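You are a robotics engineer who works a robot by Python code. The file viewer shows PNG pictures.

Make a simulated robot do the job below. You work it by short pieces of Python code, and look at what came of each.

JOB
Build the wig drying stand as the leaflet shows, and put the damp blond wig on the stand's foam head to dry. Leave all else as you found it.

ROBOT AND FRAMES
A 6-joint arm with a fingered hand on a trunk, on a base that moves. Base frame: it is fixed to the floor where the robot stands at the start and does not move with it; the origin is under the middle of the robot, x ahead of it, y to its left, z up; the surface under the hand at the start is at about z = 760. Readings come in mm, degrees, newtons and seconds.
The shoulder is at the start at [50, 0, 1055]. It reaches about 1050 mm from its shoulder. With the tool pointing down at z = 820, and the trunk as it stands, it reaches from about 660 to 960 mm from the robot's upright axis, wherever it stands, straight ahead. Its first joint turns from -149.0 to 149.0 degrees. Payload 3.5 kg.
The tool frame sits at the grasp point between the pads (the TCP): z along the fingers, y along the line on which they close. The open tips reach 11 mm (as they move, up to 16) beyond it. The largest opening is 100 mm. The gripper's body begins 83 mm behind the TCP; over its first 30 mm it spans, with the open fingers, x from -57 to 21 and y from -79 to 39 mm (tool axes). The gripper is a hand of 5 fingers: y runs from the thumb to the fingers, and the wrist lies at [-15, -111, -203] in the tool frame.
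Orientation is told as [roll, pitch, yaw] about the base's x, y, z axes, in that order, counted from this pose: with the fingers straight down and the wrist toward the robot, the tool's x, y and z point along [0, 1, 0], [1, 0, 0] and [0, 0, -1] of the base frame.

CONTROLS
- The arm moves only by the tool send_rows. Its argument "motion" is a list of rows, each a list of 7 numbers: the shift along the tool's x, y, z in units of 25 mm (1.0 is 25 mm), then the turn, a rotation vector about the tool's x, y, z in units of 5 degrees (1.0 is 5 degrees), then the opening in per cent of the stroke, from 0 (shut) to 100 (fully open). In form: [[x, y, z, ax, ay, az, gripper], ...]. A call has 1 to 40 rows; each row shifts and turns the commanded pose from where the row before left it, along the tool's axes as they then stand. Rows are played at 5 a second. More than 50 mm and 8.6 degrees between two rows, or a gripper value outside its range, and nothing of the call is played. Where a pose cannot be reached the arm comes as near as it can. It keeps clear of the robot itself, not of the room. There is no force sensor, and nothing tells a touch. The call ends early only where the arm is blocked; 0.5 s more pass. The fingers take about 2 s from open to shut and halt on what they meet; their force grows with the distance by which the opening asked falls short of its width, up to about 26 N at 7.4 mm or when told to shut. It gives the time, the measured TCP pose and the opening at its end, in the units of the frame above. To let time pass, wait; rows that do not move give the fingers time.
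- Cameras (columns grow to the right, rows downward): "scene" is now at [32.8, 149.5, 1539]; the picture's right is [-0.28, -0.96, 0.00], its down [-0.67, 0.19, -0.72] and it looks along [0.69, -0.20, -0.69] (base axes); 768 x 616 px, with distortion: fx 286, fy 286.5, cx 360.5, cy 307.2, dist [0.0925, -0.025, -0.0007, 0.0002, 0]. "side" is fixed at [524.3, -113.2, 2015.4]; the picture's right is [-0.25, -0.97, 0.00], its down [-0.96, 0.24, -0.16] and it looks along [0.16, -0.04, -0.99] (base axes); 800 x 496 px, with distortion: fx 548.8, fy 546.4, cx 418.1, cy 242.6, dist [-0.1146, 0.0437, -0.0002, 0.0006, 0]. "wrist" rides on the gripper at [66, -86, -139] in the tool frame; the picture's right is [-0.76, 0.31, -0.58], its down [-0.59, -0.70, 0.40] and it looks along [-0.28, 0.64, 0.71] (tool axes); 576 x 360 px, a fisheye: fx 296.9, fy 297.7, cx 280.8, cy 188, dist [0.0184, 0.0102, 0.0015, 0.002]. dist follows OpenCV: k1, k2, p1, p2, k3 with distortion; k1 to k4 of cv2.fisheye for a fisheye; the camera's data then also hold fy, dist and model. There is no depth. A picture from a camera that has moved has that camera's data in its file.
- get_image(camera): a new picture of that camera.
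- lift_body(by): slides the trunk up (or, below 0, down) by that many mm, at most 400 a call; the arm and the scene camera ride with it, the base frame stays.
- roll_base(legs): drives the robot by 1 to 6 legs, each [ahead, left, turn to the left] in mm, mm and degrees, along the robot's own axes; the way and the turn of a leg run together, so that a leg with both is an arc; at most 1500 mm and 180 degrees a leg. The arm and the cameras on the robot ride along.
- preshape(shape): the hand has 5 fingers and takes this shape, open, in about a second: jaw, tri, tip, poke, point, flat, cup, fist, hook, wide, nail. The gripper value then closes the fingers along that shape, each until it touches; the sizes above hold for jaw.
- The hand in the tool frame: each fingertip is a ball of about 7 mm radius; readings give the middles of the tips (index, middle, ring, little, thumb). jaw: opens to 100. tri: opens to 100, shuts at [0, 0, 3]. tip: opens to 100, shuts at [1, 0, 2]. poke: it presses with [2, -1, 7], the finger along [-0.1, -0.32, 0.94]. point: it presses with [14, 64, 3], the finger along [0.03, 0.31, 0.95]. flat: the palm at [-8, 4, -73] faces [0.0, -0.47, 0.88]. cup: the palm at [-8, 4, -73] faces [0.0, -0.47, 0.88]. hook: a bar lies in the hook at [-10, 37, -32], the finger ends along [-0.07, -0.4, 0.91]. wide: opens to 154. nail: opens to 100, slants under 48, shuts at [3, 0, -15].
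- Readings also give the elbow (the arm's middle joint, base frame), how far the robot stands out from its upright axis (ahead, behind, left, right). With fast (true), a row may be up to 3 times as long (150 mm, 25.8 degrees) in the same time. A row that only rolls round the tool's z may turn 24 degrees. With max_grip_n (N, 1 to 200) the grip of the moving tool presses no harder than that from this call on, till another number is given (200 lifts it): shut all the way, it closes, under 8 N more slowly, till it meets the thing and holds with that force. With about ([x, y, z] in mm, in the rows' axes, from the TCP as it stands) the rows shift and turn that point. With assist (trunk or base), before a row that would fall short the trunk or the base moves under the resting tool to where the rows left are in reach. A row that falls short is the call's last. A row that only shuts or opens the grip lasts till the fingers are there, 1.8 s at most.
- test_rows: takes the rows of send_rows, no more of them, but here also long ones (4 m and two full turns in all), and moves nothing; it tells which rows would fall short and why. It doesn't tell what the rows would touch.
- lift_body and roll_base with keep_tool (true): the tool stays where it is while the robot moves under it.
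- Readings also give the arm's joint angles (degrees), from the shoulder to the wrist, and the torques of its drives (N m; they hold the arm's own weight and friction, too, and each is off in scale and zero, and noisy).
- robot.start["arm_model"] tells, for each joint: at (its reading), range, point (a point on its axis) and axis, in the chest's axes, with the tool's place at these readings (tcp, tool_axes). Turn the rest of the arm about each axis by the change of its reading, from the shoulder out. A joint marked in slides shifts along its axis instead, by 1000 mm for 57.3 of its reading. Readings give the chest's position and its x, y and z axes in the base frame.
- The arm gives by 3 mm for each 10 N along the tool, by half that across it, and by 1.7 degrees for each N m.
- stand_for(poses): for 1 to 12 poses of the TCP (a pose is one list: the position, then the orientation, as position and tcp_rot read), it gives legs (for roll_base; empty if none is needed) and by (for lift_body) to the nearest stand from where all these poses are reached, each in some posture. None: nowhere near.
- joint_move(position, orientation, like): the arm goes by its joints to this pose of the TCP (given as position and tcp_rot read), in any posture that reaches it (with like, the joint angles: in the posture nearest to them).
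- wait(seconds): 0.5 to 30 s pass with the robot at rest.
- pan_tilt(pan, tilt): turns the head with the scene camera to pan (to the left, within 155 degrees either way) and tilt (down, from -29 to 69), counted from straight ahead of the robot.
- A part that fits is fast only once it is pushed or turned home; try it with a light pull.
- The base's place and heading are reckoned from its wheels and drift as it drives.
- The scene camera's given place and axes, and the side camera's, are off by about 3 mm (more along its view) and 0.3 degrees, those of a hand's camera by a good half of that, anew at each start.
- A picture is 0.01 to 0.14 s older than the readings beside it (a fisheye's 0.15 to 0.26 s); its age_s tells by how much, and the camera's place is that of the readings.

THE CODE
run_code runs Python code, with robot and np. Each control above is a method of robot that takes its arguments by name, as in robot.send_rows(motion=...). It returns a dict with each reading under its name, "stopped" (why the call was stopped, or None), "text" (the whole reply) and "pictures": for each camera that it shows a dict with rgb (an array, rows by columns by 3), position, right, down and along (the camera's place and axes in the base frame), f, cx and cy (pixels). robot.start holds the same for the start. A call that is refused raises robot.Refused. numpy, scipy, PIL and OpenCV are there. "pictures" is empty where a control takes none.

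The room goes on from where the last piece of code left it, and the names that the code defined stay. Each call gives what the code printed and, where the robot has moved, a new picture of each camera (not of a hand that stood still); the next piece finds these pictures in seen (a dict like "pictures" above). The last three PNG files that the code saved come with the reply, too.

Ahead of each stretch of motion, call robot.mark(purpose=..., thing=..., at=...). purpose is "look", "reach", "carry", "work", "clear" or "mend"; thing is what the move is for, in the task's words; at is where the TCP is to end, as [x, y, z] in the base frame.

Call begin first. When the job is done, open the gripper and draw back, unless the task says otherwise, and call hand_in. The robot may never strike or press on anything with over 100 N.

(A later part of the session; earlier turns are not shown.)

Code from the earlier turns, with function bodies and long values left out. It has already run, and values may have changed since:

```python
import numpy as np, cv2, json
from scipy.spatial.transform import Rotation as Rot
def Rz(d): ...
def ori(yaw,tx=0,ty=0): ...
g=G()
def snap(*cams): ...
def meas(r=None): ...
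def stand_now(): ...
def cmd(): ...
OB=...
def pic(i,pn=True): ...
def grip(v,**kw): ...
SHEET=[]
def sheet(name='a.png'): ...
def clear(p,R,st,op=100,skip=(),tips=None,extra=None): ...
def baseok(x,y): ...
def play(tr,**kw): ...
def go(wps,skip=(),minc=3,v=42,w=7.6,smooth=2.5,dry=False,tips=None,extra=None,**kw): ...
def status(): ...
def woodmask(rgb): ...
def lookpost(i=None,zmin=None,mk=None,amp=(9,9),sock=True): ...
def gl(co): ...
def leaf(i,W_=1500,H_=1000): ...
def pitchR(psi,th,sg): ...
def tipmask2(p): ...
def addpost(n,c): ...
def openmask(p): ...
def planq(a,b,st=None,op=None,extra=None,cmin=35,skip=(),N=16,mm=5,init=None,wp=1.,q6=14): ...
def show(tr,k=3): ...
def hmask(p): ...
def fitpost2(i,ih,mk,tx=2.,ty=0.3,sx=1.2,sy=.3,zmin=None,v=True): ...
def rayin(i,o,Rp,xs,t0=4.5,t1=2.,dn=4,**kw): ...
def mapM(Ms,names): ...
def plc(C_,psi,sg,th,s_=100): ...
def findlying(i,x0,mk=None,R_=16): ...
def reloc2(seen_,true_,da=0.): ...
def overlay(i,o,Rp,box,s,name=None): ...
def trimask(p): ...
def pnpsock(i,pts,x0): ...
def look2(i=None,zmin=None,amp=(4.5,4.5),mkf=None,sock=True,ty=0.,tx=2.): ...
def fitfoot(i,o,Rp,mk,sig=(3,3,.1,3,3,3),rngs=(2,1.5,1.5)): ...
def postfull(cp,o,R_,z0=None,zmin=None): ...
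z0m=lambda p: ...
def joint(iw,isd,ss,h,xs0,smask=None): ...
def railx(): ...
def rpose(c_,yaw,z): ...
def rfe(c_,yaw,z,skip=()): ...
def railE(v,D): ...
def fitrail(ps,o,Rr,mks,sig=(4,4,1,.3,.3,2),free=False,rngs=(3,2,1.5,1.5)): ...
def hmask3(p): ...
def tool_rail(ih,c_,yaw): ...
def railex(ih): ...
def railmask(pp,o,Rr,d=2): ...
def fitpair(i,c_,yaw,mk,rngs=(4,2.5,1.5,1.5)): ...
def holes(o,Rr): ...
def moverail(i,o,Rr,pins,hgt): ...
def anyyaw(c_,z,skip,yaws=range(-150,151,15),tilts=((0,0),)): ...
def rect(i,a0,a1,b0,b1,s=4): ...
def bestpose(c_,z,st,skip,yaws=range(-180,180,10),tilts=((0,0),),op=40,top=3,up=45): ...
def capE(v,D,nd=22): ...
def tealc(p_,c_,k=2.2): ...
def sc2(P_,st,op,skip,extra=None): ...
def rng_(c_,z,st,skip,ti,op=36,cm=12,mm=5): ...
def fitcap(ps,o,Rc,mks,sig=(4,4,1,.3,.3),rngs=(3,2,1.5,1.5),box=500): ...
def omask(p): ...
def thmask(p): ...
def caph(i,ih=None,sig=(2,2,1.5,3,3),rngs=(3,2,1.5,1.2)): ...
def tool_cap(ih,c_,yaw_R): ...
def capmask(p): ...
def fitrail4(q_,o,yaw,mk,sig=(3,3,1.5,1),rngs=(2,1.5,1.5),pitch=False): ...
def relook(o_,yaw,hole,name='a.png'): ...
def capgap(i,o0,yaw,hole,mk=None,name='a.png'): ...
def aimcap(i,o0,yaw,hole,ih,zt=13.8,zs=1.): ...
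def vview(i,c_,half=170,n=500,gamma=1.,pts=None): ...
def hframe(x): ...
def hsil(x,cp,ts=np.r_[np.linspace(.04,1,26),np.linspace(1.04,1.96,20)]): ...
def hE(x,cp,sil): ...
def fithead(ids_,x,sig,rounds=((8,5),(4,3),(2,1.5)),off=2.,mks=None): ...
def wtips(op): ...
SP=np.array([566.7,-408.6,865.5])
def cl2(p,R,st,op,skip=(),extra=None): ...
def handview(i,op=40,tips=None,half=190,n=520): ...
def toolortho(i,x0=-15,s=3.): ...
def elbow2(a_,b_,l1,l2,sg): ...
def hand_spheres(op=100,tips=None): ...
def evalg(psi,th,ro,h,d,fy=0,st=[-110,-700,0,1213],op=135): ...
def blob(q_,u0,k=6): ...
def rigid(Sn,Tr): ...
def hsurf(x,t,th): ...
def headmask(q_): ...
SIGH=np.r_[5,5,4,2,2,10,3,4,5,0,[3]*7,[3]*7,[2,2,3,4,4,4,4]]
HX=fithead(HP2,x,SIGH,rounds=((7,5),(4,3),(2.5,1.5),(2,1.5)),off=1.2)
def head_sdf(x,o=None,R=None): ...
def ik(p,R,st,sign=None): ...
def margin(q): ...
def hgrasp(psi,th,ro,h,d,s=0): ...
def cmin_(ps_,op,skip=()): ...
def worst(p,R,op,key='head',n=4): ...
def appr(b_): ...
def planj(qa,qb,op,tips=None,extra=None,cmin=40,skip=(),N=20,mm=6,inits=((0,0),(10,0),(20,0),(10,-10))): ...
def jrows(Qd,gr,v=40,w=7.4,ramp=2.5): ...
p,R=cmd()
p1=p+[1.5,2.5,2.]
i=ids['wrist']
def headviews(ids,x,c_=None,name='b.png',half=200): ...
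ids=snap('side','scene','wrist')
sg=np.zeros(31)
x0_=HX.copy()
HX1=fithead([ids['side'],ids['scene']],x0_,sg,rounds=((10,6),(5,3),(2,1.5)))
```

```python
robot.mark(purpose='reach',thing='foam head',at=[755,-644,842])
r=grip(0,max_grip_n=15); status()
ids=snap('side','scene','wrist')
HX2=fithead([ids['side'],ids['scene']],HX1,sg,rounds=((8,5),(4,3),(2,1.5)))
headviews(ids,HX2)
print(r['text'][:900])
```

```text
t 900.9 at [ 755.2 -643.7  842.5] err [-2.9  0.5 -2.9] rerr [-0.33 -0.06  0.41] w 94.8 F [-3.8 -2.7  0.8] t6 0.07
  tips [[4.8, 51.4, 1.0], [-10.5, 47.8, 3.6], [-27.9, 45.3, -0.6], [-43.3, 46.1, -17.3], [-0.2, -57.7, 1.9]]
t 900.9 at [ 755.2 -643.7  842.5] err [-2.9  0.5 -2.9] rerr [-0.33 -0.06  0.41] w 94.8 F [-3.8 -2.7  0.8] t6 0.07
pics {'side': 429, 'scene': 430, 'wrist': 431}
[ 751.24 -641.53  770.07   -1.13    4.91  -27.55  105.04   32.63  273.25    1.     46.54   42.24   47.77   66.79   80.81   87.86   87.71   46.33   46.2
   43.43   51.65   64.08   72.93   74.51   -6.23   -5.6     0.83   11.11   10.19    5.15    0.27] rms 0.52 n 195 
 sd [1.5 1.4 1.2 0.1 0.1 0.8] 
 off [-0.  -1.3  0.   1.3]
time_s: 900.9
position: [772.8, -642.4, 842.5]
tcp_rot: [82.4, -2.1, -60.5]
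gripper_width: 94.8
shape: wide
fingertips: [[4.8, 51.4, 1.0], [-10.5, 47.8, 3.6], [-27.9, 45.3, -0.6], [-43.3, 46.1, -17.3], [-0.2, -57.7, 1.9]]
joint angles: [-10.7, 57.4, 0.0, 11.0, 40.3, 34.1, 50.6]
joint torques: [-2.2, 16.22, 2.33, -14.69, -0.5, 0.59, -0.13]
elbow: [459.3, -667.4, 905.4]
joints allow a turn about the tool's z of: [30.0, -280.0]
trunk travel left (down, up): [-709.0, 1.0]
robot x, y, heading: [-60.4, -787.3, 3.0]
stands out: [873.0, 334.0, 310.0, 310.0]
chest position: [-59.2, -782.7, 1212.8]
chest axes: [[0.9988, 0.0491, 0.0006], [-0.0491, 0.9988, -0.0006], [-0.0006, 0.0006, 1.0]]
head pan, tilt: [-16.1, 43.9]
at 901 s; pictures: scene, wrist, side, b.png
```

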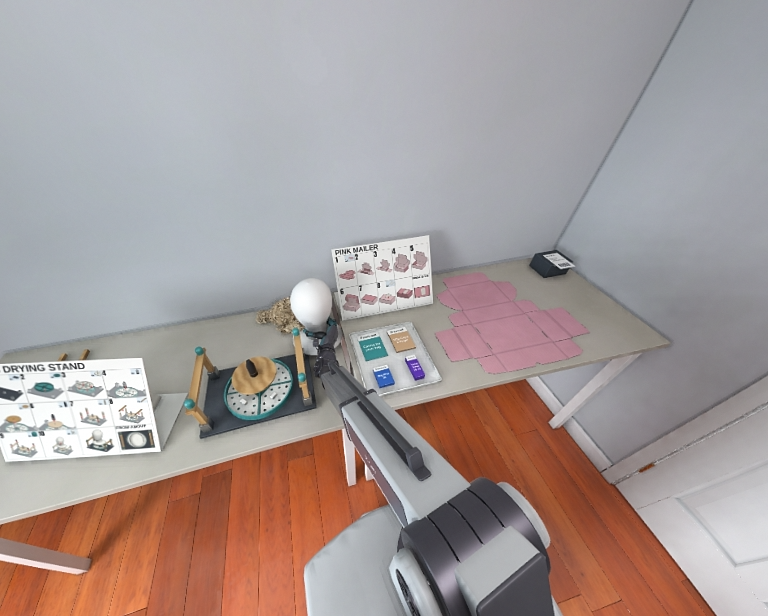

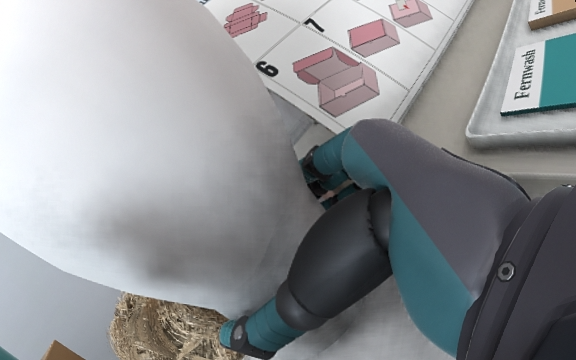

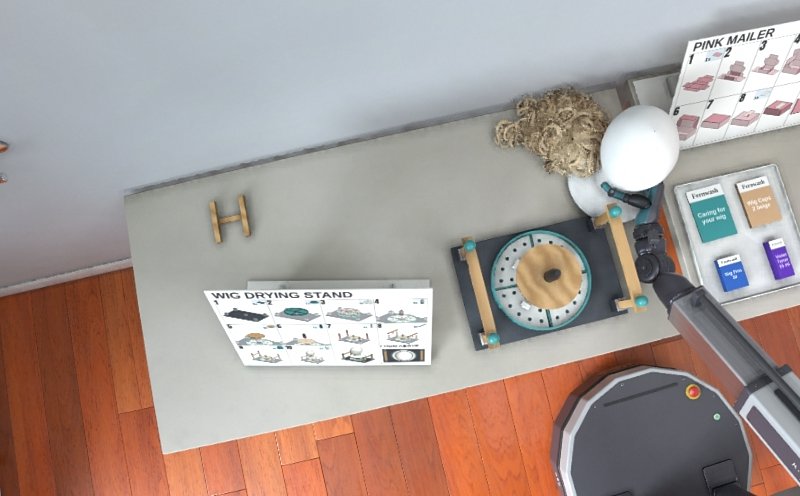

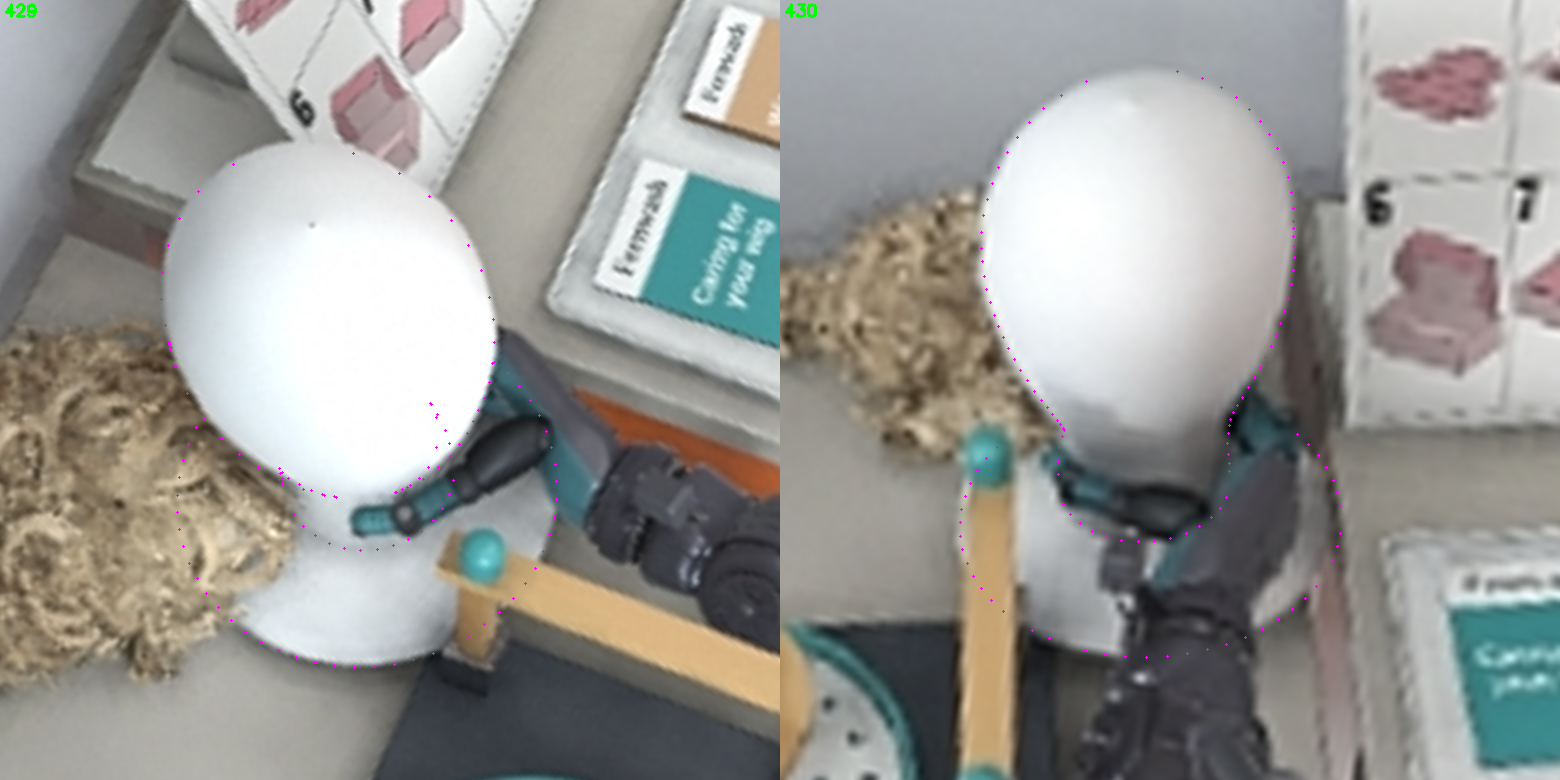

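```python
st=stand_now(); print(st)
pm,Rm=meas(); pc,Rc=cmd(); o_,R_=hframe(HX2)
hin_o=Rm.T@(o_-pm); hin_R=Rm.T@R_
print(hin_o.round(1)); print(hin_R.round(3))
print('tcp in head frame',(R_.T@(pm-o_)).round(1))
```

```text
[np.float64(-81.92640430425347), np.float64(-749.0838789084037), np.float64(0.6019359843903809), np.float64(1212.8)]
[-71.9  -6.4   7. ]
[[-0.02  0.07  1.  ]
 [ 0.81 -0.58  0.06]
 [ 0.58  0.81 -0.05]]
tcp in head frame [-0.3 -4.2 72.4]
at 901 s; pictures: none, as the robot has not moved
```

```python
def headpts(x):
    t,th=np.meshgrid(np.r_[np.linspace(0,1,14),np.linspace(1.1,1.98,8)],np.radians(np.arange(0,360,10.))); S=hsurf(x,t.ravel(),th.ravel())
    th=np.radians(np.arange(0,360,3.)); L=[S]
    for r_,z_ in ((105,0),(105,3),(92,9),(78,16),(62,24),(85,0),(60,0)): L.append(np.c_[r_*np.cos(th),r_*np.sin(th),z_+0*th])
    return np.concatenate(L)
HPTS=headpts(HX2)
def tool4head(o,R):
    Rt=R@hin_R.T; return np.array(o,float)-Rt@hin_o,Rt
def hextra(): return np.c_[hin_o+HPTS@hin_R.T,np.zeros(len(HPTS))]
def hR(yaw,rx=0,ry=0): return Rot.from_euler('xy',[rx,ry],degrees=True).as_matrix()@Rz(yaw+1e-9)
def hclear(o,R,skip=('head',)):
    X=np.array(o)+HPTS@R.T; return {k:round(float(f(X).min())) for k,f in OB.items() if k not in skip and f(X).min()<60}
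for o,R in [(o_,R_),((742,-660,786),hR(-27,0,3)),((735,-678,803),hR(-27)),((724,-700,840),hR(-26)),((718,-700,900),hR(-24)),((712,-695,965),hR(-22)),((640,-560,972),hR(-12)),(SP+[0,0,100],hR(0)),(SP+[0,0,50],hR(0)),(SP,hR(0))]:
    p,Rt=tool4head(o,R); q=ik(p,Rt,st)[0]
    print(np.round(o),p.round(),q.round(),'m %.0f'%margin(q),hclear(o,R),'| hand',{k:round(v) for k,v in clear(p,Rt,st,95,('head',),wtips(100)).items() if v<40})
```

```text
[ 751. -642.  770.] [ 755. -644.  842.] [-11.  57.   0.  11.  41.  34.  50.] m 19 {'table': 0, 'table2': 5, 'leaflet2': 25, 'wig': -59, 'sockets': -3, 'postBR': 5, 'railR': 30, 'tray2': 37, 'capBR': 37} | hand {'table': 36, 'table2': 35, 'sockets': 34, 'postFR': 35, 'railR': 26}
[ 742 -660  786] [ 744. -664.  858.] [-9. 57.  0. 10. 35. 35. 56.] m 19 {'table': 20, 'table2': 3, 'leaflet2': 17, 'wig': -38, 'sockets': 3, 'postBR': 12, 'railR': 40, 'tray2': 16, 'boxes2': 50, 'capBR': 44} | hand {'table2': 35, 'tray2': 36}
[ 735 -678  803] [ 733. -682.  875.] [-7. 57.  0.  9. 30. 37. 61.] m 19 {'table': 42, 'table2': 23, 'leaflet2': 12, 'wig': -14, 'sockets': 13, 'postBR': 22, 'railR': 52, 'tray2': 1, 'boxes2': 31, 'capBR': 53} | hand {'tray2': 31}
[ 724 -700  840] [ 722. -704.  912.] [-4. 59.  0.  7. 26. 33. 64.] m 21 {'leaflet2': 19, 'wig': 25, 'sockets': 36, 'postBR': 35, 'tray2': 38, 'boxes2': 19} | hand {}
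[ 718 -700  900] [ 716. -704.  972.] [-4. 64.  0.  6. 24. 28. 64.] m 26 {'leaflet2': 42, 'postBR': 33, 'railR': 26, 'capBR': 36} | hand {}
[ 712 -695  965] [ 710. -699. 1037.] [-3. 70.  0.  4. 24. 22. 63.] m 22 {'postBR': 48, 'railR': 51, 'capBR': 35} | hand {}
[ 640 -560  972] [ 639. -564. 1044.] [-16.  69.   0.   1.  28.  24.  59.] m 6 {'postBR': 56, 'railR': 55, 'capBR': 43} | hand {}
[ 567. -409.  966.] [ 566. -413. 1038.] [-30.  68.   0.   1.  33.  26.  55.] m 4 {'spk2': 59} | hand {}
[ 567. -409.  916.] [ 566. -413.  988.] [-30.  63.   0.   2.  28.  30.  61.] m 11 {'column': 50, 'spk2': 34, 'railR': 37, 'railL': 40} | hand {}
[ 567. -409.  866.] [ 566. -413.  938.] [-30.  58.   0.   3.  25.  35.  65.] m 19 {'column': 0, 'spk2': 25, 'railR': 53, 'railL': 55} | hand {'column': 24, 'spk2': 39, 'postFR': 40, 'railR': 30, 'capFR': 37}
at 901 s; pictures: none, as the robot has not moved
```

```python
print([ (j.get('name'),j['range']) for j in robot.start['arm_model']['joints']] if isinstance(robot.start['arm_model'],dict) and 'joints' in robot.start['arm_model'] else robot.start['arm_model'])
for z,ry in ((785,3),(795,2),(805,1),(820,0),(840,0),(870,0),(900,0),(930,0)):
    best=[]
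    for x in range(700,790,5):
        for y in range(-720,-630,5):
            X=np.array([x,y,z])+HPTS[::2]@hR(-27,0,ry).T
            v=min(float(OB[k](X).min()) for k in ('table2','leaflet2','sockets','postBR','railR','tray2','boxes2','capBR'))
            best.append((round(v),x,y))
    best.sort(reverse=True); print(z,best[:8])
```

```text
{'at': [-37.65, 109.03, 0.0, 8.92, -21.97, -79.03, 36.04], 'range': [[-147.0, 147.0], [38.0, 138.0], [0.0, 0.0], [0.0, 19.0], [-164.0, 164.0], [-115.0, 115.0], [-172.0, 172.0]], 'point': [[50.7, -1.4, -129.7], [50.8, -1.6, 0.3], [320.3, 206.2, 117.8], [451.8, 307.5, 175.1], [451.8, 307.5, 175.1], [526.7, 365.2, 207.7], [565.8, 365.3, 155.8]], 'axis': [[-0.0008, 0.0015, -1.0], [0.6109, -0.7917, -0.0016], [0.0, 0.0, 0.0], [0.7487, 0.577, 0.3263], [0.7487, 0.577, 0.3263], [0.4702, -0.8093, 0.3522], [0.6012, 0.0015, -0.7991]], 'slides': [False, False, False, True, False, False, False], 'tcp': [637.8, 380.6, 4.7], 'tool_axes': [[0.0, 1.0, 0.0019], [1.0, 0.0, -0.0008], [-0.0008, 0.0019, -1.0]]}
785 [(13, 785, -635), (13, 780, -635), (12, 775, -635), (9, 785, -640), (8, 780, -640), (8, 775, -640), (8, 770, -635), (8, 770, -640)]
795 [(19, 785, -635), (17, 780, -635), (16, 785, -640), (16, 780, -640), (15, 785, -645), (15, 780, -645), (15, 775, -640), (15, 775, -645)]
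805 [(24, 785, -640), (21, 785, -635), (21, 780, -645), (19, 785, -645), (19, 780, -640), (18, 775, -645), (17, 785, -650), (17, 780, -635)]
820 [(24, 785, -640), (22, 785, -645), (22, 780, -645), (21, 785, -635), (20, 775, -650), (19, 780, -640), (18, 780, -650), (18, 775, -645)]
840 [(30, 785, -635), (27, 785, -640), (27, 780, -640), (25, 780, -635), (25, 780, -645), (25, 775, -645), (24, 770, -650), (23, 775, -640)]
870 [(43, 700, -720), (41, 700, -715), (38, 705, -710), (38, 705, -715), (38, 705, -720), (36, 710, -710), (36, 710, -715), (36, 700, -710)]
900 [(43, 710, -720), (42, 715, -720), (42, 705, -720), (41, 700, -720), (39, 715, -715), (38, 720, -715), (38, 720, -720), (38, 710, -715)]
930 [(47, 720, -720), (46, 715, -720), (45, 725, -720), (45, 710, -720), (44, 725, -715), (44, 705, -720), (43, 720, -715), (43, 700, -720)]
at 901 s; pictures: none, as the robot has not moved
```

```python
dpc=pc-pm
def hw(o,R,v=None,off=True):
    p,Rt=tool4head(o,R); w=(p+(dpc if off else 0),Rt,0)
    return w+((v,) if v else ())
W1=[hw((747,-652,790),hR(-27.5,-0.5,3),10),hw((738,-670,815),hR(-27,0,1),12),hw((724,-698,850),hR(-26),16)]
tr=go(W1,skip=('head','wig','table'),dry=True,tips=wtips(100),extra=hextra())
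for p,R,_ in tr: 
    o=p-dpc+R@hin_o; print(o.round(),hclear(o,R@hin_R,skip=('head','table')))
```

```text
rows 12 margin 19.8 jump 2 qmin [-11.  58.   0.   7.  27.  32.  50.] qmax [-4. 60.  0. 11. 42. 35. 63.] {'table2': 1, 'leaflet2': 16, 'sockets': -1, 'postBR': 8, 'postFR': 36, 'railR': 27, 'capFR': 40, 'tray2': 15, 'boxes2': 28, 'capBR': 41}
[ 751. -642.  772.] {'table2': 4, 'leaflet2': 24, 'wig': -58, 'sockets': -3, 'postBR': 5, 'railR': 30, 'tray2': 36, 'capBR': 38}
[ 750. -645.  776.] {'table2': 2, 'leaflet2': 23, 'wig': -55, 'sockets': -2, 'postBR': 6, 'railR': 31, 'tray2': 33, 'capBR': 38}
[ 748. -649.  784.] {'table2': 4, 'leaflet2': 22, 'wig': -49, 'sockets': -1, 'postBR': 8, 'railR': 35, 'tray2': 28, 'capBR': 40}
[ 746. -654.  792.] {'table2': 11, 'leaflet2': 20, 'wig': -41, 'sockets': 1, 'postBR': 10, 'railR': 38, 'tray2': 23, 'boxes2': 58, 'capBR': 42}
[ 743. -660.  801.] {'table2': 19, 'leaflet2': 20, 'wig': -31, 'sockets': 3, 'postBR': 12, 'railR': 43, 'tray2': 16, 'boxes2': 51, 'capBR': 46}
[ 740. -666.  810.] {'table2': 28, 'leaflet2': 18, 'wig': -20, 'sockets': 6, 'postBR': 15, 'railR': 49, 'tray2': 13, 'boxes2': 44, 'capBR': 50}
[ 736. -674.  819.] {'table2': 38, 'leaflet2': 18, 'wig': -8, 'sockets': 11, 'postBR': 19, 'railR': 56, 'tray2': 18, 'boxes2': 36, 'capBR': 57}
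[ 732. -682.  830.] {'table2': 49, 'leaflet2': 19, 'wig': 6, 'sockets': 21, 'postBR': 24, 'tray2': 29, 'boxes2': 27}
[ 728. -691.  841.] {'leaflet2': 21, 'wig': 20, 'sockets': 32, 'postBR': 29, 'tray2': 39, 'boxes2': 25}
[ 725. -696.  848.] {'leaflet2': 21, 'wig': 28, 'sockets': 40, 'postBR': 32, 'railR': 60, 'tray2': 46, 'boxes2': 28}
[ 724. -698.  850.] {'leaflet2': 23, 'wig': 31, 'sockets': 42, 'postBR': 34, 'railR': 58, 'tray2': 48, 'boxes2': 29}
[ 724. -698.  850.] {'leaflet2': 23, 'wig': 31, 'sockets': 42, 'postBR': 34, 'railR': 58, 'tray2': 48, 'boxes2': 29}
at 901 s; pictures: none, as the robot has not moved
```

```python
W1=[hw((752,-649,790),hR(-27.5,-0.5,3),10),hw((742,-668,816),hR(-27,0,1),12),hw((725,-697,852),hR(-26),16),hw((719,-703,895),hR(-25),20)]
tr=go(W1,skip=('head','wig','table'),dry=True,tips=wtips(100),extra=hextra())
for p,R,_ in tr: 
    o=p-dpc+R@hin_o; print(o.round(),{k:v for k,v in hclear(o,R@hin_R,skip=('head','table')).items() if v<25})
robot.mark(purpose='carry',thing='foam head',at=[566,-413,938])
r=go(W1,skip=('head','wig','table'),minc=-4,tips=wtips(100),extra=hextra())
ids=snap('side','scene','wrist')
def headx(o,R,x=HX2):
    x=x.copy(); x[:3]=o; z=R[:,2]; rx=-np.degrees(np.arcsin(z[1])); ry=np.degrees(np.arctan2(z[0],z[2])); Rr=Rot.from_euler('xy',[rx,ry],degrees=True).as_matrix().T@R; x[3:6]=rx,ry,np.degrees(np.arctan2(Rr[1,0],Rr[0,0])); return x
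pm,Rm=meas(); xh=headx(pm+Rm@hin_o,Rm@hin_R); print(xh[:6].round(1))
headviews(ids,xh)
```

```text
rows 14 margin 19.8 jump 2 qmin [-11.  58.   0.   6.  26.  28.  50.] qmax [-4. 64.  0. 11. 42. 34. 63.] {'table2': 2, 'leaflet2': 16, 'sockets': 0, 'postBR': 8, 'postFR': 36, 'railR': 27, 'capFR': 40, 'tray2': 19, 'boxes2': 31, 'capBR': 41}
[ 751. -642.  772.] {'table2': 4, 'leaflet2': 24, 'wig': -59, 'sockets': -3, 'postBR': 6}
[ 751. -644.  777.] {'table2': 2, 'leaflet2': 24, 'wig': -56, 'sockets': -1, 'postBR': 7}
[ 751. -648.  786.] {'table2': 6, 'leaflet2': 22, 'wig': -51, 'sockets': 1, 'postBR': 9}
[ 750. -653.  795.] {'table2': 14, 'leaflet2': 21, 'wig': -42, 'sockets': 3, 'postBR': 12}
[ 747. -659.  804.] {'table2': 22, 'leaflet2': 18, 'wig': -32, 'sockets': 5, 'postBR': 14, 'tray2': 19}
[ 743. -666.  813.] {'leaflet2': 17, 'wig': -20, 'sockets': 8, 'postBR': 17, 'tray2': 16}
[ 739. -674.  823.] {'leaflet2': 17, 'wig': -7, 'sockets': 14, 'postBR': 20, 'tray2': 22}
[ 733. -683.  834.] {'leaflet2': 20, 'wig': 8}
[ 728. -691.  847.] {'leaflet2': 21, 'wig': 24}
[ 724. -697.  862.] {}
[ 721. -701.  879.] {}
[ 720. -702.  891.] {}
[ 719. -703.  895.] {}
[ 719. -703.  895.] {}
rows 14 margin 19.8 jump 2 qmin [-11.  58.   0.   6.  26.  28.  50.] qmax [-4. 64.  0. 11. 42. 34. 63.] {'table2': 2, 'leaflet2': 16, 'sockets': 0, 'postBR': 8, 'postFR': 36, 'railR': 27, 'capFR': 40, 'tray2': 19, 'boxes2': 31, 'capBR': 41}
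t 904.2 at [ 718.5 -708.2  968.4] err [-1.3 -1.  -1.9] rerr [-0.3   0.17  0.01] w 92.7 F [-2.4 -0.1 -1.1] t6 0.04
pics {'side': 432, 'scene': 433, 'wrist': 434}
[ 720.3 -704.9  895.9   -0.3    0.2  -25. ]
at 904 s; pictures: scene, wrist, side, b.png
```

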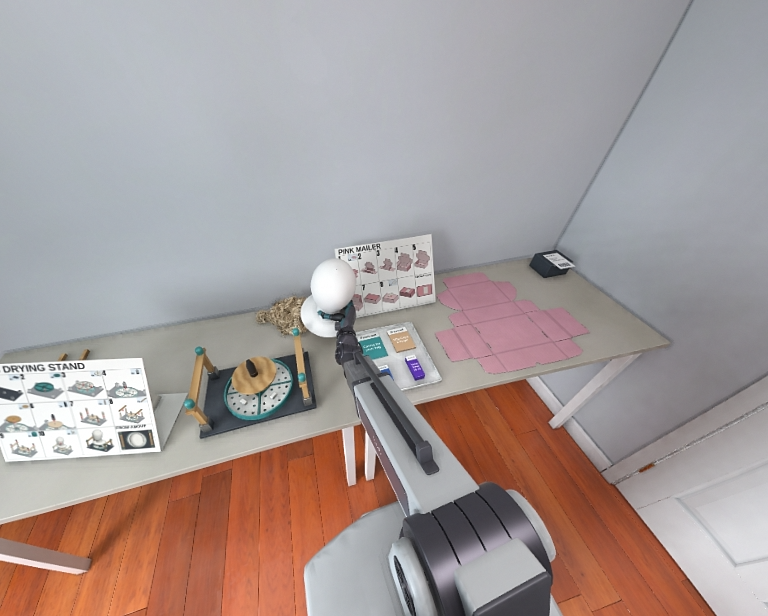

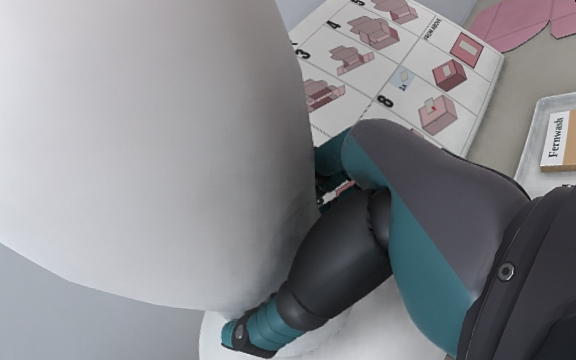

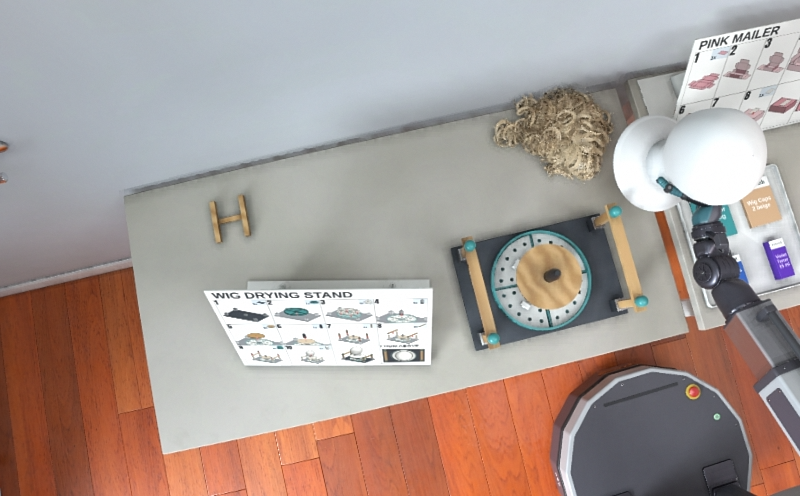

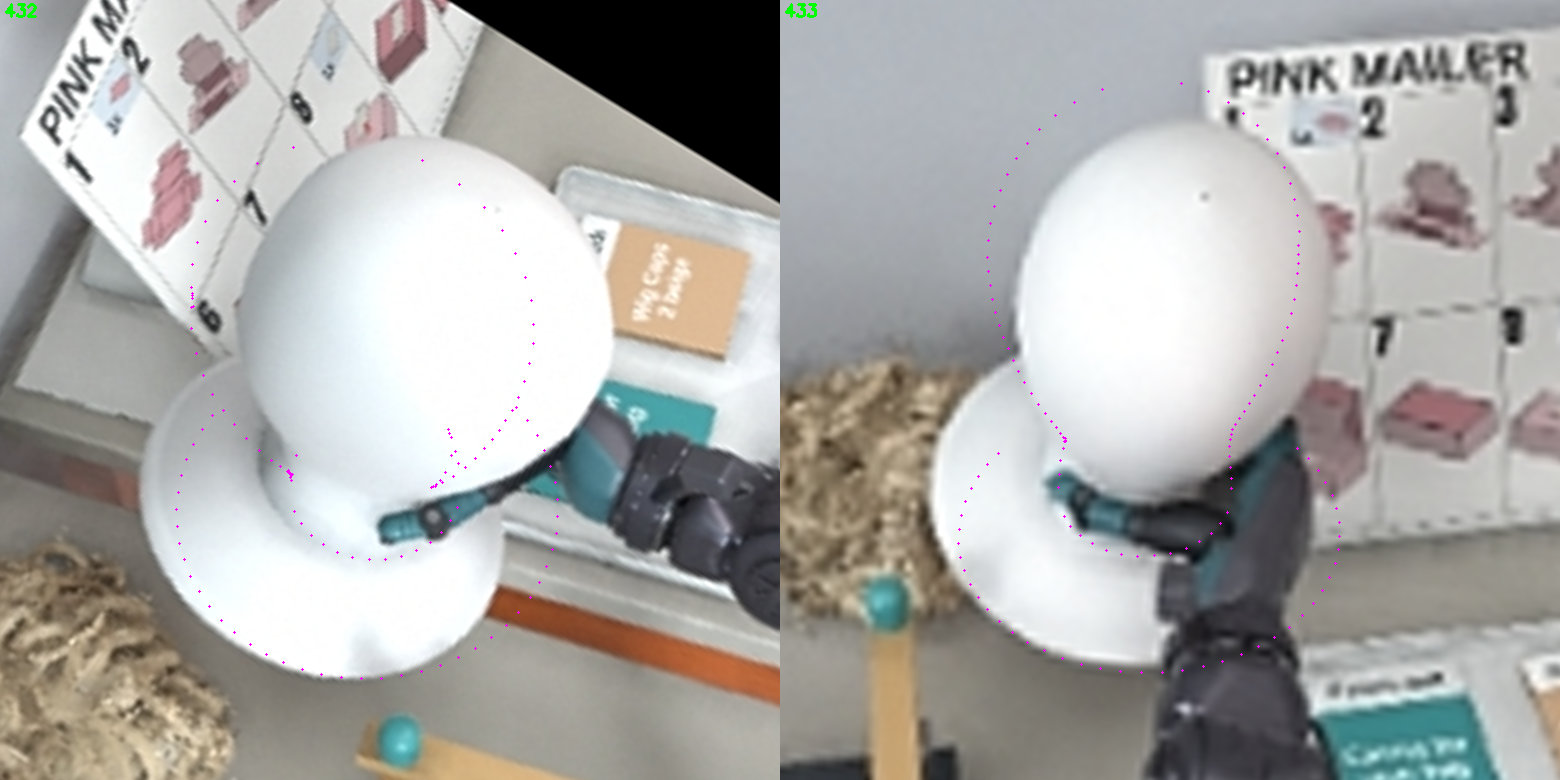

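```python
x0_=xh.copy(); x0_[:6]=[735,-685,898,10,-12,-25]
sg2=sg.copy(); sg2[:6]=[10,10,8,8,8,10]
HX3=fithead([ids['side'],ids['scene']],x0_,sg2,rounds=((14,10),(10,6),(5,3),(2,1.5)))
headviews(ids,HX3,c_=xh[:3]+[-10,-10,110])
from PIL import Image
A_=[cv2.resize(pic(i)['rgb'][0:260,560:800],None,fx=3.2,fy=3.2,interpolation=cv2.INTER_CUBIC) for i in (429,432)]
B_=[cv2.resize(pic(i)['rgb'][220:410,300:470],(A_[0].shape[1],int(A_[0].shape[1]*190/170)),interpolation=cv2.INTER_CUBIC) for i in (430,433)]
Image.fromarray(np.vstack([np.hstack(A_),np.hstack(B_)])).save('c.png')
```

```text
[ 738.45 -693.68  907.16    6.14  -16.2   -21.88  105.04   32.63  273.25    1.     46.54   42.24   47.77   66.79   80.81   87.86   87.71   46.33   46.2
   43.43   51.65   64.08   72.93   74.51   -6.23   -5.6     0.83   11.11   10.19    5.15    0.27] rms 0.62 n 217 
 sd [1.6 1.4 1.1 0.1 0.1 0.8] 
 off [ 1.5  0.3 -1.5 -0.3]
at 904 s; pictures: b.png, c.png
```

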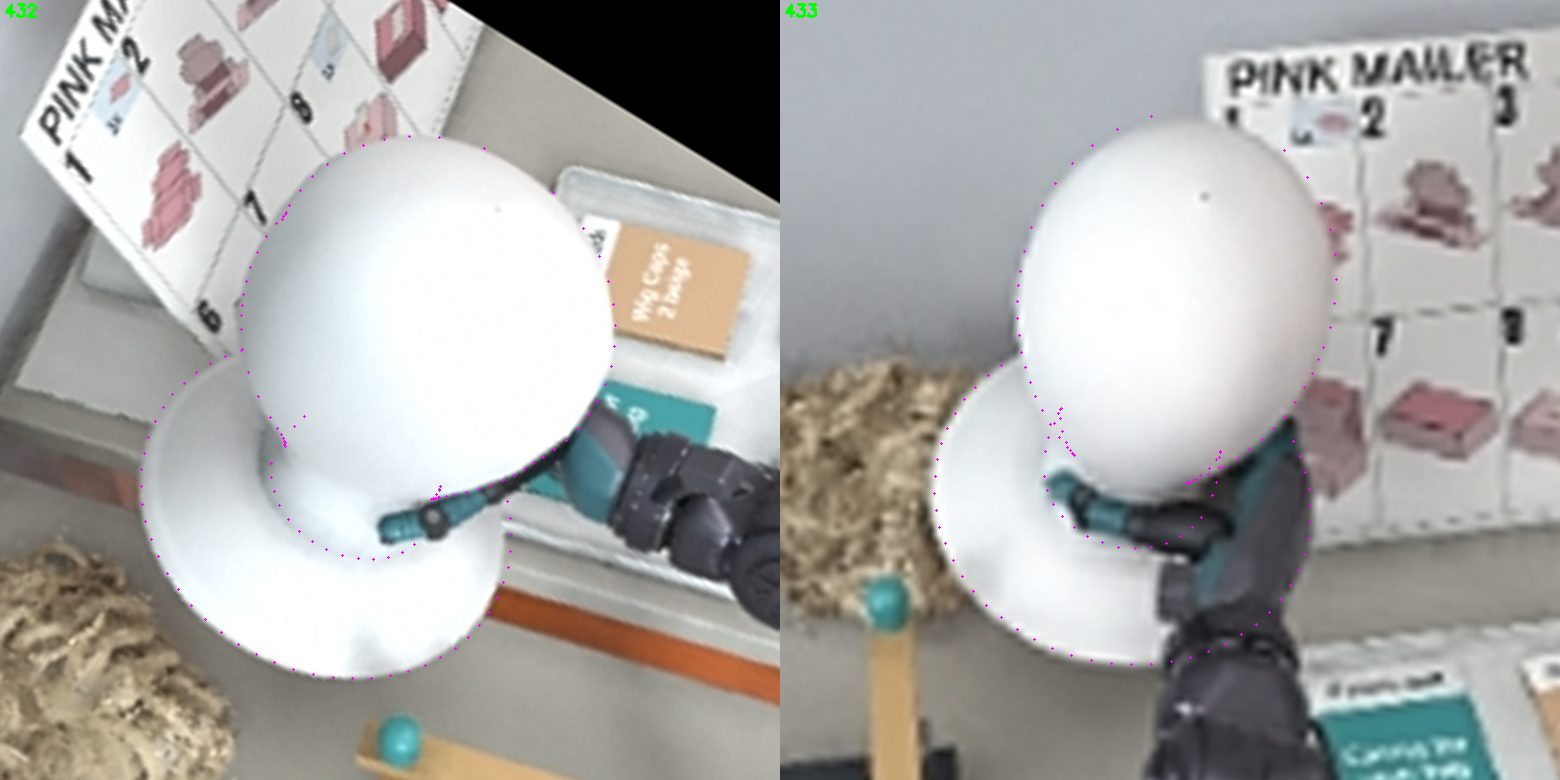

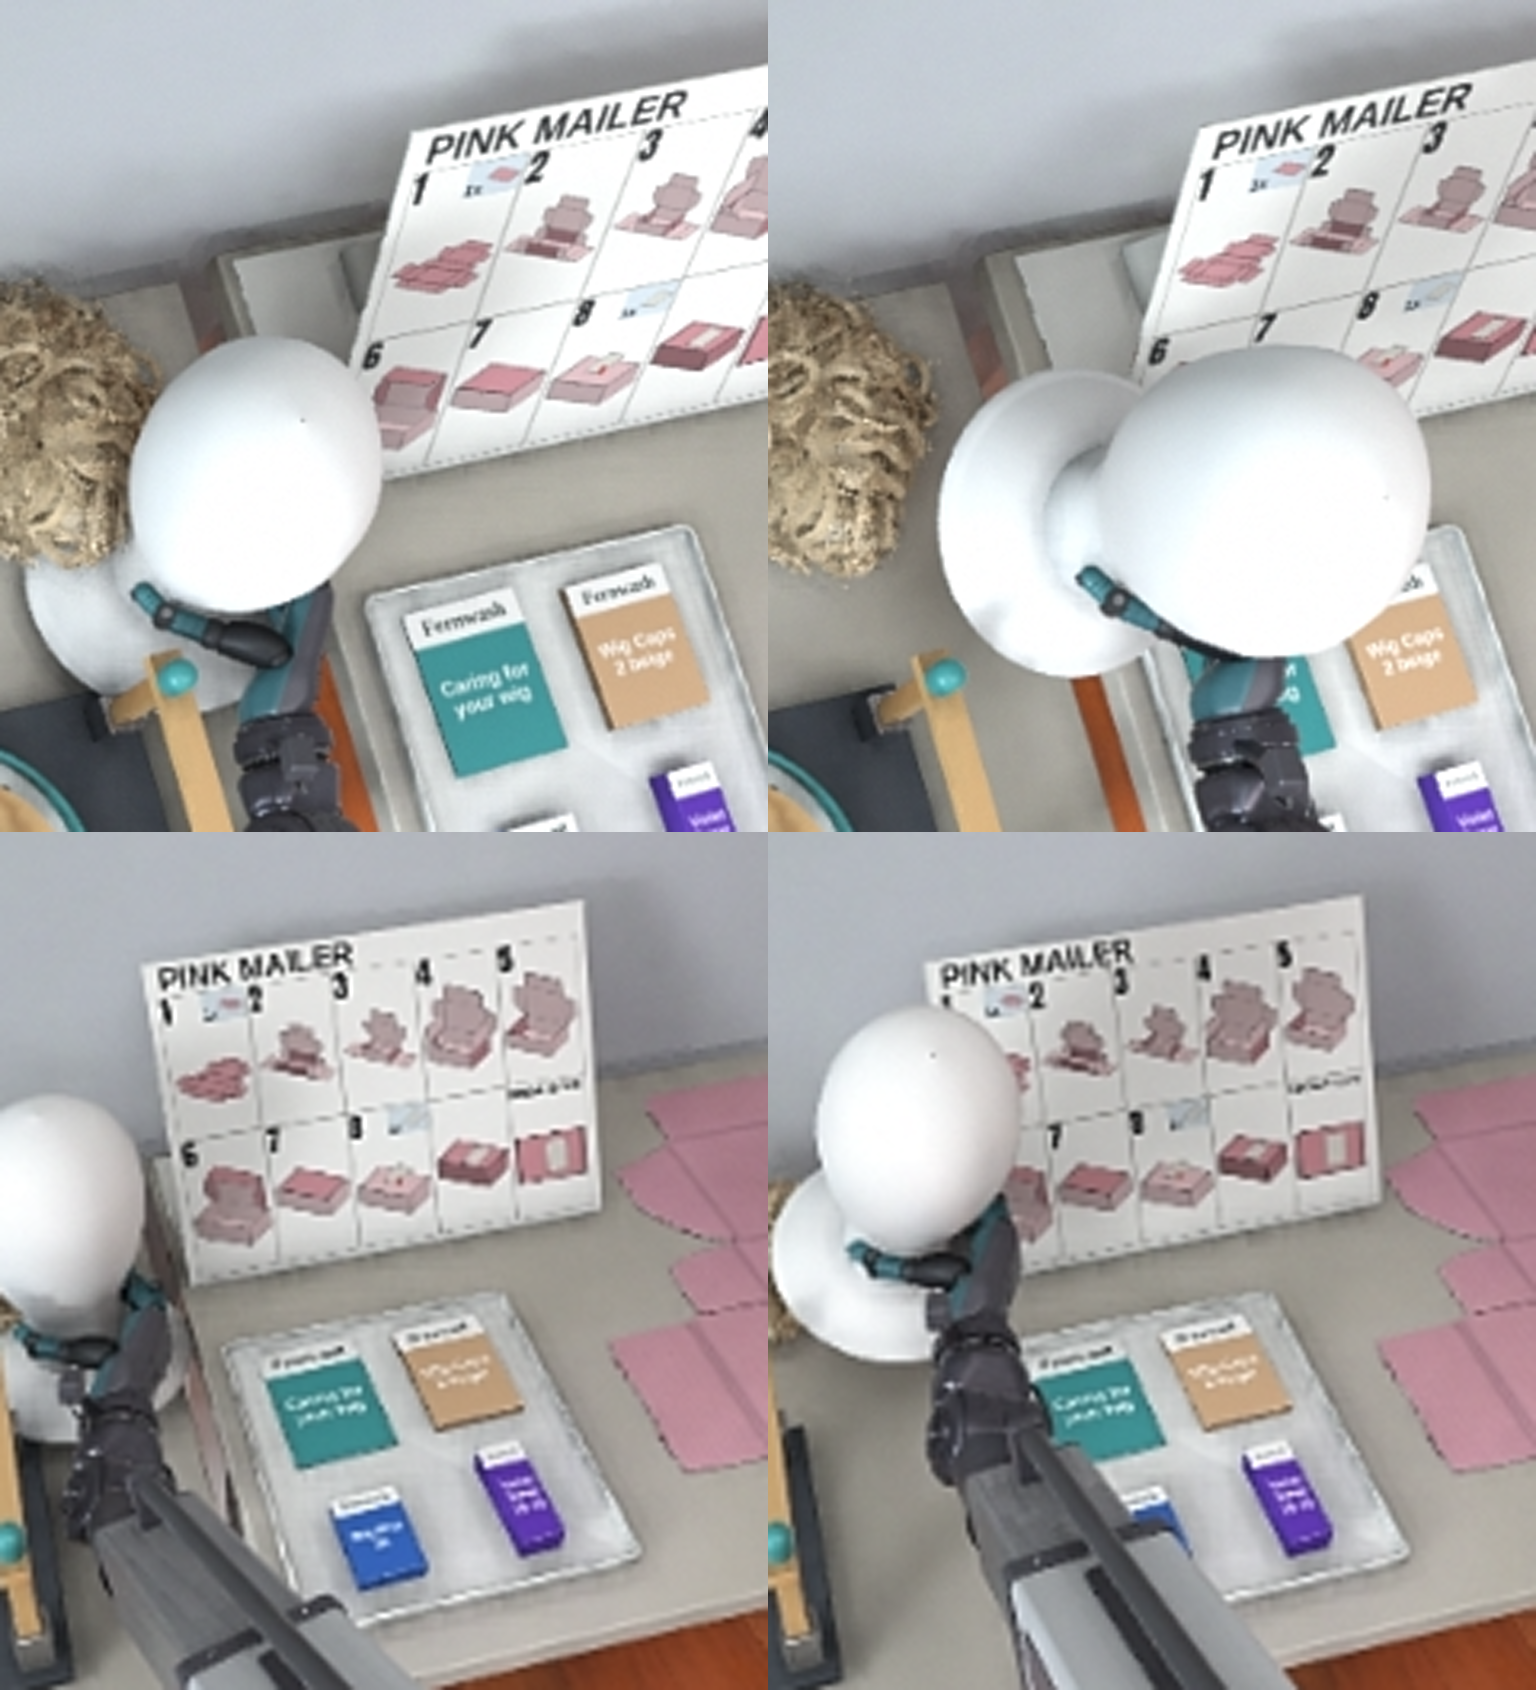

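```python
st=stand_now(); pm,Rm=meas(); pc,Rc=cmd(); dpc=pc-pm; o_,R_=hframe(HX3)
hin_o=Rm.T@(o_-pm); hin_R=Rm.T@R_
print(hin_o.round(1)); print(hin_R.round(3)); print('tcp in head frame',(R_.T@(pm-o_)).round(1)); print(g.last['fingertips'])
for tp in g.last['fingertips']:
    L=hin_R.T@(np.array(tp)-hin_o); print(L.round(0), head_sdf(HX3,np.zeros(3),np.eye(3))(L[None]).round(1))
for sx in (-82,-120,-150,-180):
    s_=[sx,st[1],st[2],st[3]]; out=[]
    for o,R in [((722,-700,970),hR(-20)),((640,-560,972),hR(-10)),(SP+[0,0,100],hR(0)),(SP,hR(0))]:
        p,Rt=tool4head(o,R); q=ik(p,Rt,s_)[0]; out.append((q.round().tolist(),round(margin(q))))
    print(sx,out)
p,Rt=tool4head(SP,hR(0)); print(p.round(),Rt.round(2),{k:round(v) for k,v in clear(p,Rt,[-150,st[1],st[2],st[3]],95,('head',),wtips(100)).items() if v<60})
```

```text
[-59.6  -6.6  27.7]
[[ 0.2   0.28  0.94]
 [ 0.78 -0.63  0.01]
 [ 0.59  0.73 -0.34]]
tcp in head frame [ 0.9 -7.8 65.6]
[[5.4, 49.4, 1.1], [-9.3, 46.1, 3.8], [-28.3, 41.8, -0.4], [-43.1, 42.8, -15.9], [-0.2, -57.7, 1.9]]
[ 41. -37.  71.] [7.5]
[ 37. -37.  56.] [11.4]
[ 27. -42.  40.] [7.1]
[ 16. -58.  31.] [3.9]
[-43.  30.  64.] [6.4]
-82 [([-3.0, 77.0, 0.0, 4.0, 103.0, 12.0, -23.0], 21), ([-16.0, 76.0, 0.0, 0.0, 96.0, 14.0, -15.0], 2), ([-32.0, 75.0, 0.0, 0.0, 93.0, 20.0, -10.0], 0), ([-32.0, 64.0, 0.0, 2.0, 65.0, 22.0, 19.0], 12)]
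-120 [([-3.0, 78.0, 0.0, 6.0, 107.0, 12.0, -27.0], 33), ([-15.0, 77.0, 0.0, 2.0, 100.0, 13.0, -20.0], 14), ([-30.0, 76.0, 0.0, 2.0, 96.0, 18.0, -14.0], 11), ([-30.0, 65.0, 0.0, 4.0, 65.0, 19.0, 18.0], 22)]
-150 [([-3.0, 78.0, 0.0, 7.0, 110.0, 12.0, -31.0], 40), ([-14.0, 77.0, 0.0, 4.0, 104.0, 13.0, -24.0], 23), ([-28.0, 76.0, 0.0, 3.0, 98.0, 16.0, -17.0], 19), ([-28.0, 66.0, 0.0, 5.0, 65.0, 18.0, 17.0], 28)]
-180 [([-3.0, 79.0, 0.0, 9.0, 113.0, 12.0, -33.0], 41), ([-13.0, 78.0, 0.0, 6.0, 107.0, 12.0, -28.0], 33), ([-27.0, 77.0, 0.0, 5.0, 101.0, 15.0, -20.0], 28), ([-27.0, 67.0, 0.0, 7.0, 66.0, 16.0, 16.0], 29)]
[ 568. -416.  931.] [[ 0.2   0.78  0.59]
 [ 0.28 -0.63  0.73]
 [ 0.94  0.02 -0.34]] {'column': 25, 'spk2': 35, 'postFR': 48, 'railR': 32, 'capFR': 45}
at 904 s; pictures: none, as the robot has not moved
```

```python
def yr(c_,s_,tx=0,ty=0,mm=5):
    ok=[y for y in range(-90,136,15) if margin(ik(np.array(c_,float),ori(y,tx,ty),s_,-1)[0])>mm]; return (ok[0],ok[-1]) if ok else None
for sx,sy in ((-150,-749),(-82,-850),(-60,-880),(-40,-900),(-20,-930),(0,-960),(-40,-950),(20,-1000)):
    s_=[sx,sy,st[2],st[3]]; out=[]
    for o,R in [((722,-700,970),hR(-20)),((640,-560,972),hR(-10)),(SP+[0,0,100],hR(0)),(SP,hR(0))]:
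        p,Rt=tool4head(o,R); q=ik(p,Rt,s_)[0]; out.append((q[3:].round().tolist(),round(margin(q))))
    print((sx,sy),'ok',round(baseok(sx,sy)),out)
    print('    pick',[yr((885,-575,800),s_,tx) for tx in (0,-10,-20)],'over',yr((566,-408,1370),s_),'on',yr((566,-408,1150),s_))
```

```text
(-150, -749) ok 214 [([7.0, 110.0, 12.0, -31.0], 40), ([4.0, 104.0, 13.0, -24.0], 23), ([3.0, 98.0, 16.0, -17.0], 19), ([5.0, 65.0, 18.0, 17.0], 28)]
    pick [None, None, None] over (-45, 75) on (-60, 75)
(-82, -850) ok 153 [([4.0, 100.0, 22.0, -17.0], 26), ([2.0, 98.0, 25.0, -15.0], 14), ([3.0, 97.0, 29.0, -13.0], 20), ([5.0, 80.0, 29.0, 7.0], 29)]
    pick [None, None, None] over (-30, 90) on (-60, 90)
(-60, -880) ok 137 [([4.0, 99.0, 25.0, -15.0], 22), ([2.0, 98.0, 29.0, -13.0], 13), ([4.0, 98.0, 33.0, -12.0], 22), ([6.0, 82.0, 33.0, 6.0], 29)]
    pick [None, None, None] over (-30, 90) on (-60, 90)
(-40, -900) ok 123 [([3.0, 98.0, 28.0, -14.0], 18), ([2.0, 97.0, 32.0, -12.0], 11), ([4.0, 98.0, 36.0, -11.0], 22), ([6.0, 84.0, 36.0, 5.0], 29)]
    pick [None, None, None] over (-30, 90) on (-45, 90)
(-20, -930) ok 113 [([3.0, 98.0, 32.0, -12.0], 16), ([2.0, 98.0, 36.0, -11.0], 12), ([4.0, 98.0, 39.0, -11.0], 25), ([6.0, 87.0, 39.0, 4.0], 29)]
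    pick [None, None, (15, 15)] over (-15, 90) on (-45, 90)
(0, -960) ok 106 [([2.0, 98.0, 36.0, -11.0], 14), ([2.0, 98.0, 40.0, -11.0], 14), ([5.0, 99.0, 43.0, -11.0], 30), ([7.0, 89.0, 42.0, 3.0], 30)]
    pick [None, None, (15, 30)] over (-15, 90) on (-45, 105)
(-40, -950) ok 139 [([4.0, 99.0, 33.0, -13.0], 24), ([4.0, 99.0, 36.0, -12.0], 21), ([6.0, 99.0, 39.0, -12.0], 35), ([8.0, 88.0, 39.0, 3.0], 30)]
    pick [None, None, None] over (0, 75) on (-45, 90)
(20, -1000) ok 107 [([3.0, 98.0, 41.0, -10.0], 16), ([3.0, 99.0, 45.0, -10.0], 18), ([6.0, 100.0, 47.0, -10.0], 37), ([8.0, 91.0, 46.0, 2.0], 30)]
    pick [None, None, (15, 30)] over (0, 90) on (-45, 105)
at 904 s; pictures: none, as the robot has not moved
```

```python
SHEET.clear()
SHEET.append(vview(432,[875,-560,810],190,780,0.85)); SHEET.append(vview(433,[875,-560,810],190,780,0.85)); sheet('b.png')
```

```text
at 904 s; pictures: b.png
```

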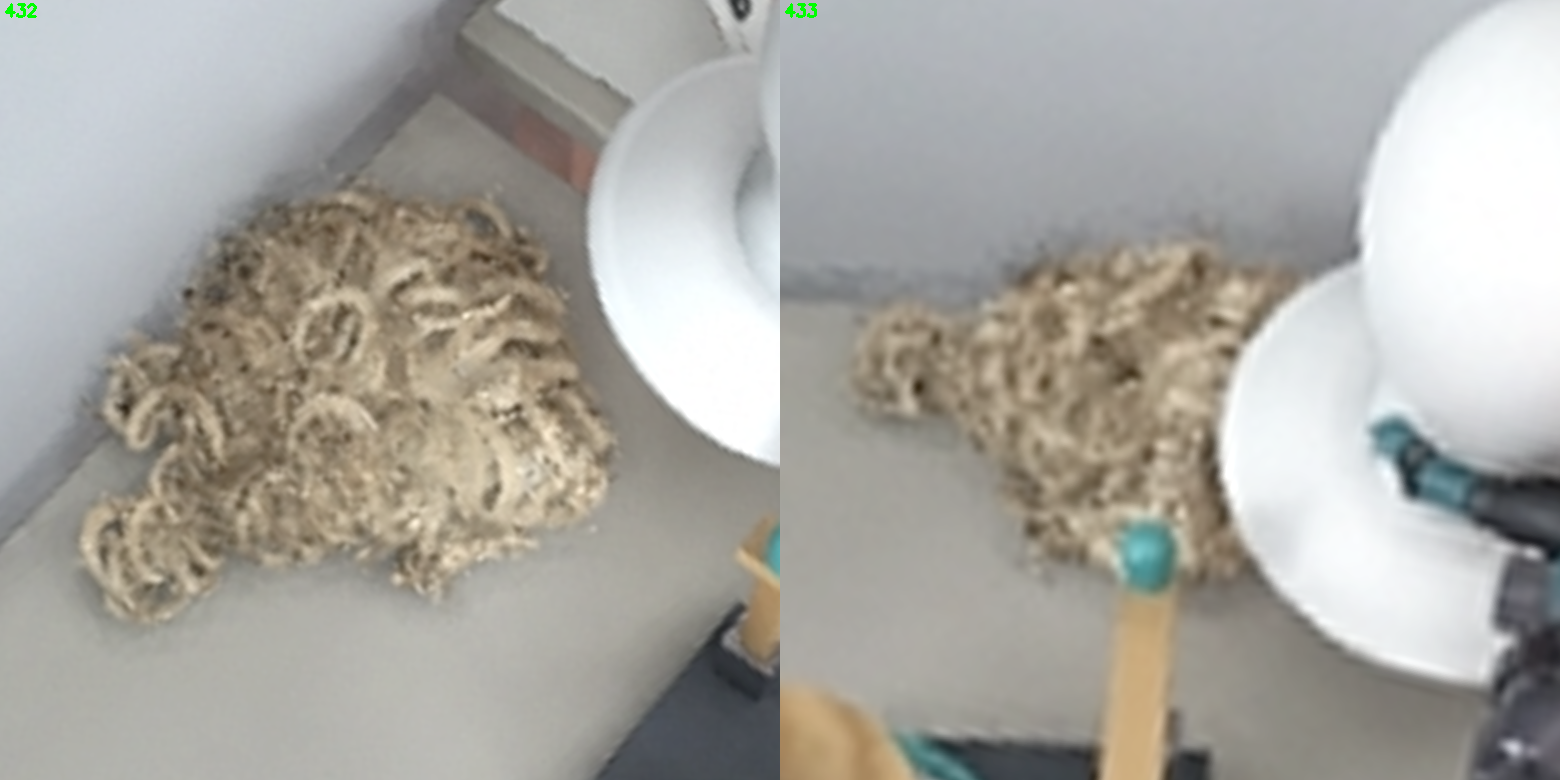

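```python
def vray(i,c_,half,n,u):
    q_=pic(i); cp=np.array(q_['position']); a_=np.array(c_,float)-cp; a_/=np.linalg.norm(a_); r_=np.cross(a_,[0,0,1.]); r_/=np.linalg.norm(r_); d_=np.cross(a_,r_)
    X_=np.array(c_)+(u[0]/(n-1)*2-1)*half*r_+(u[1]/(n-1)*2-1)*half*d_; d=X_-cp; return cp,d/np.linalg.norm(d)
cp,d=vray(432,[875,-560,810],190,780,(503,408))
for z in (800,820,840,860): X=cp+d*(z-cp[2])/d[2]; print(X.round())
for sx,sy in ((-150,-749),(-60,-880),(-40,-900),(-20,-930),(0,-960),(20,-1000),(30,-980),(50,-1020)):
    s_=[sx,sy,st[2],st[3]]
    print((sx,sy),round(baseok(sx,sy)),'pick',[yr((845,-595,800),s_,tx) for tx in (0,-10,-20)],[yr((865,-585,800),s_,tx) for tx in (0,-10,-20)])
```

```text
[ 828. -590.  800.]
[ 823. -582.  820.]
[ 818. -574.  840.]
[ 813. -567.  860.]
(-150, -749) 214 pick [None, None, None] [None, None, None]
(-60, -880) 137 pick [None, (0, 15), (-15, 30)] [None, None, (15, 15)]
(-40, -900) 123 pick [None, (0, 30), (-15, 45)] [None, None, (0, 30)]
(-20, -930) 113 pick [None, (-15, 45), (-15, 45)] [None, (15, 15), (0, 30)]
(0, -960) 106 pick [(0, 30), (-15, 45), (-15, 60)] [None, (0, 30), (0, 45)]
(20, -1000) 107 pick [(15, 30), (0, 45), (-15, 60)] [None, (15, 30), (0, 45)]
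(30, -980) 89 pick [(-15, 45), (-15, 60), (-15, 60)] [(15, 15), (0, 45), (-15, 60)]
(50, -1020) 93 pick [(0, 45), (-15, 60), (-15, 60)] [None, (0, 45), (0, 60)]
at 904 s; pictures: none, as the robot has not moved
```

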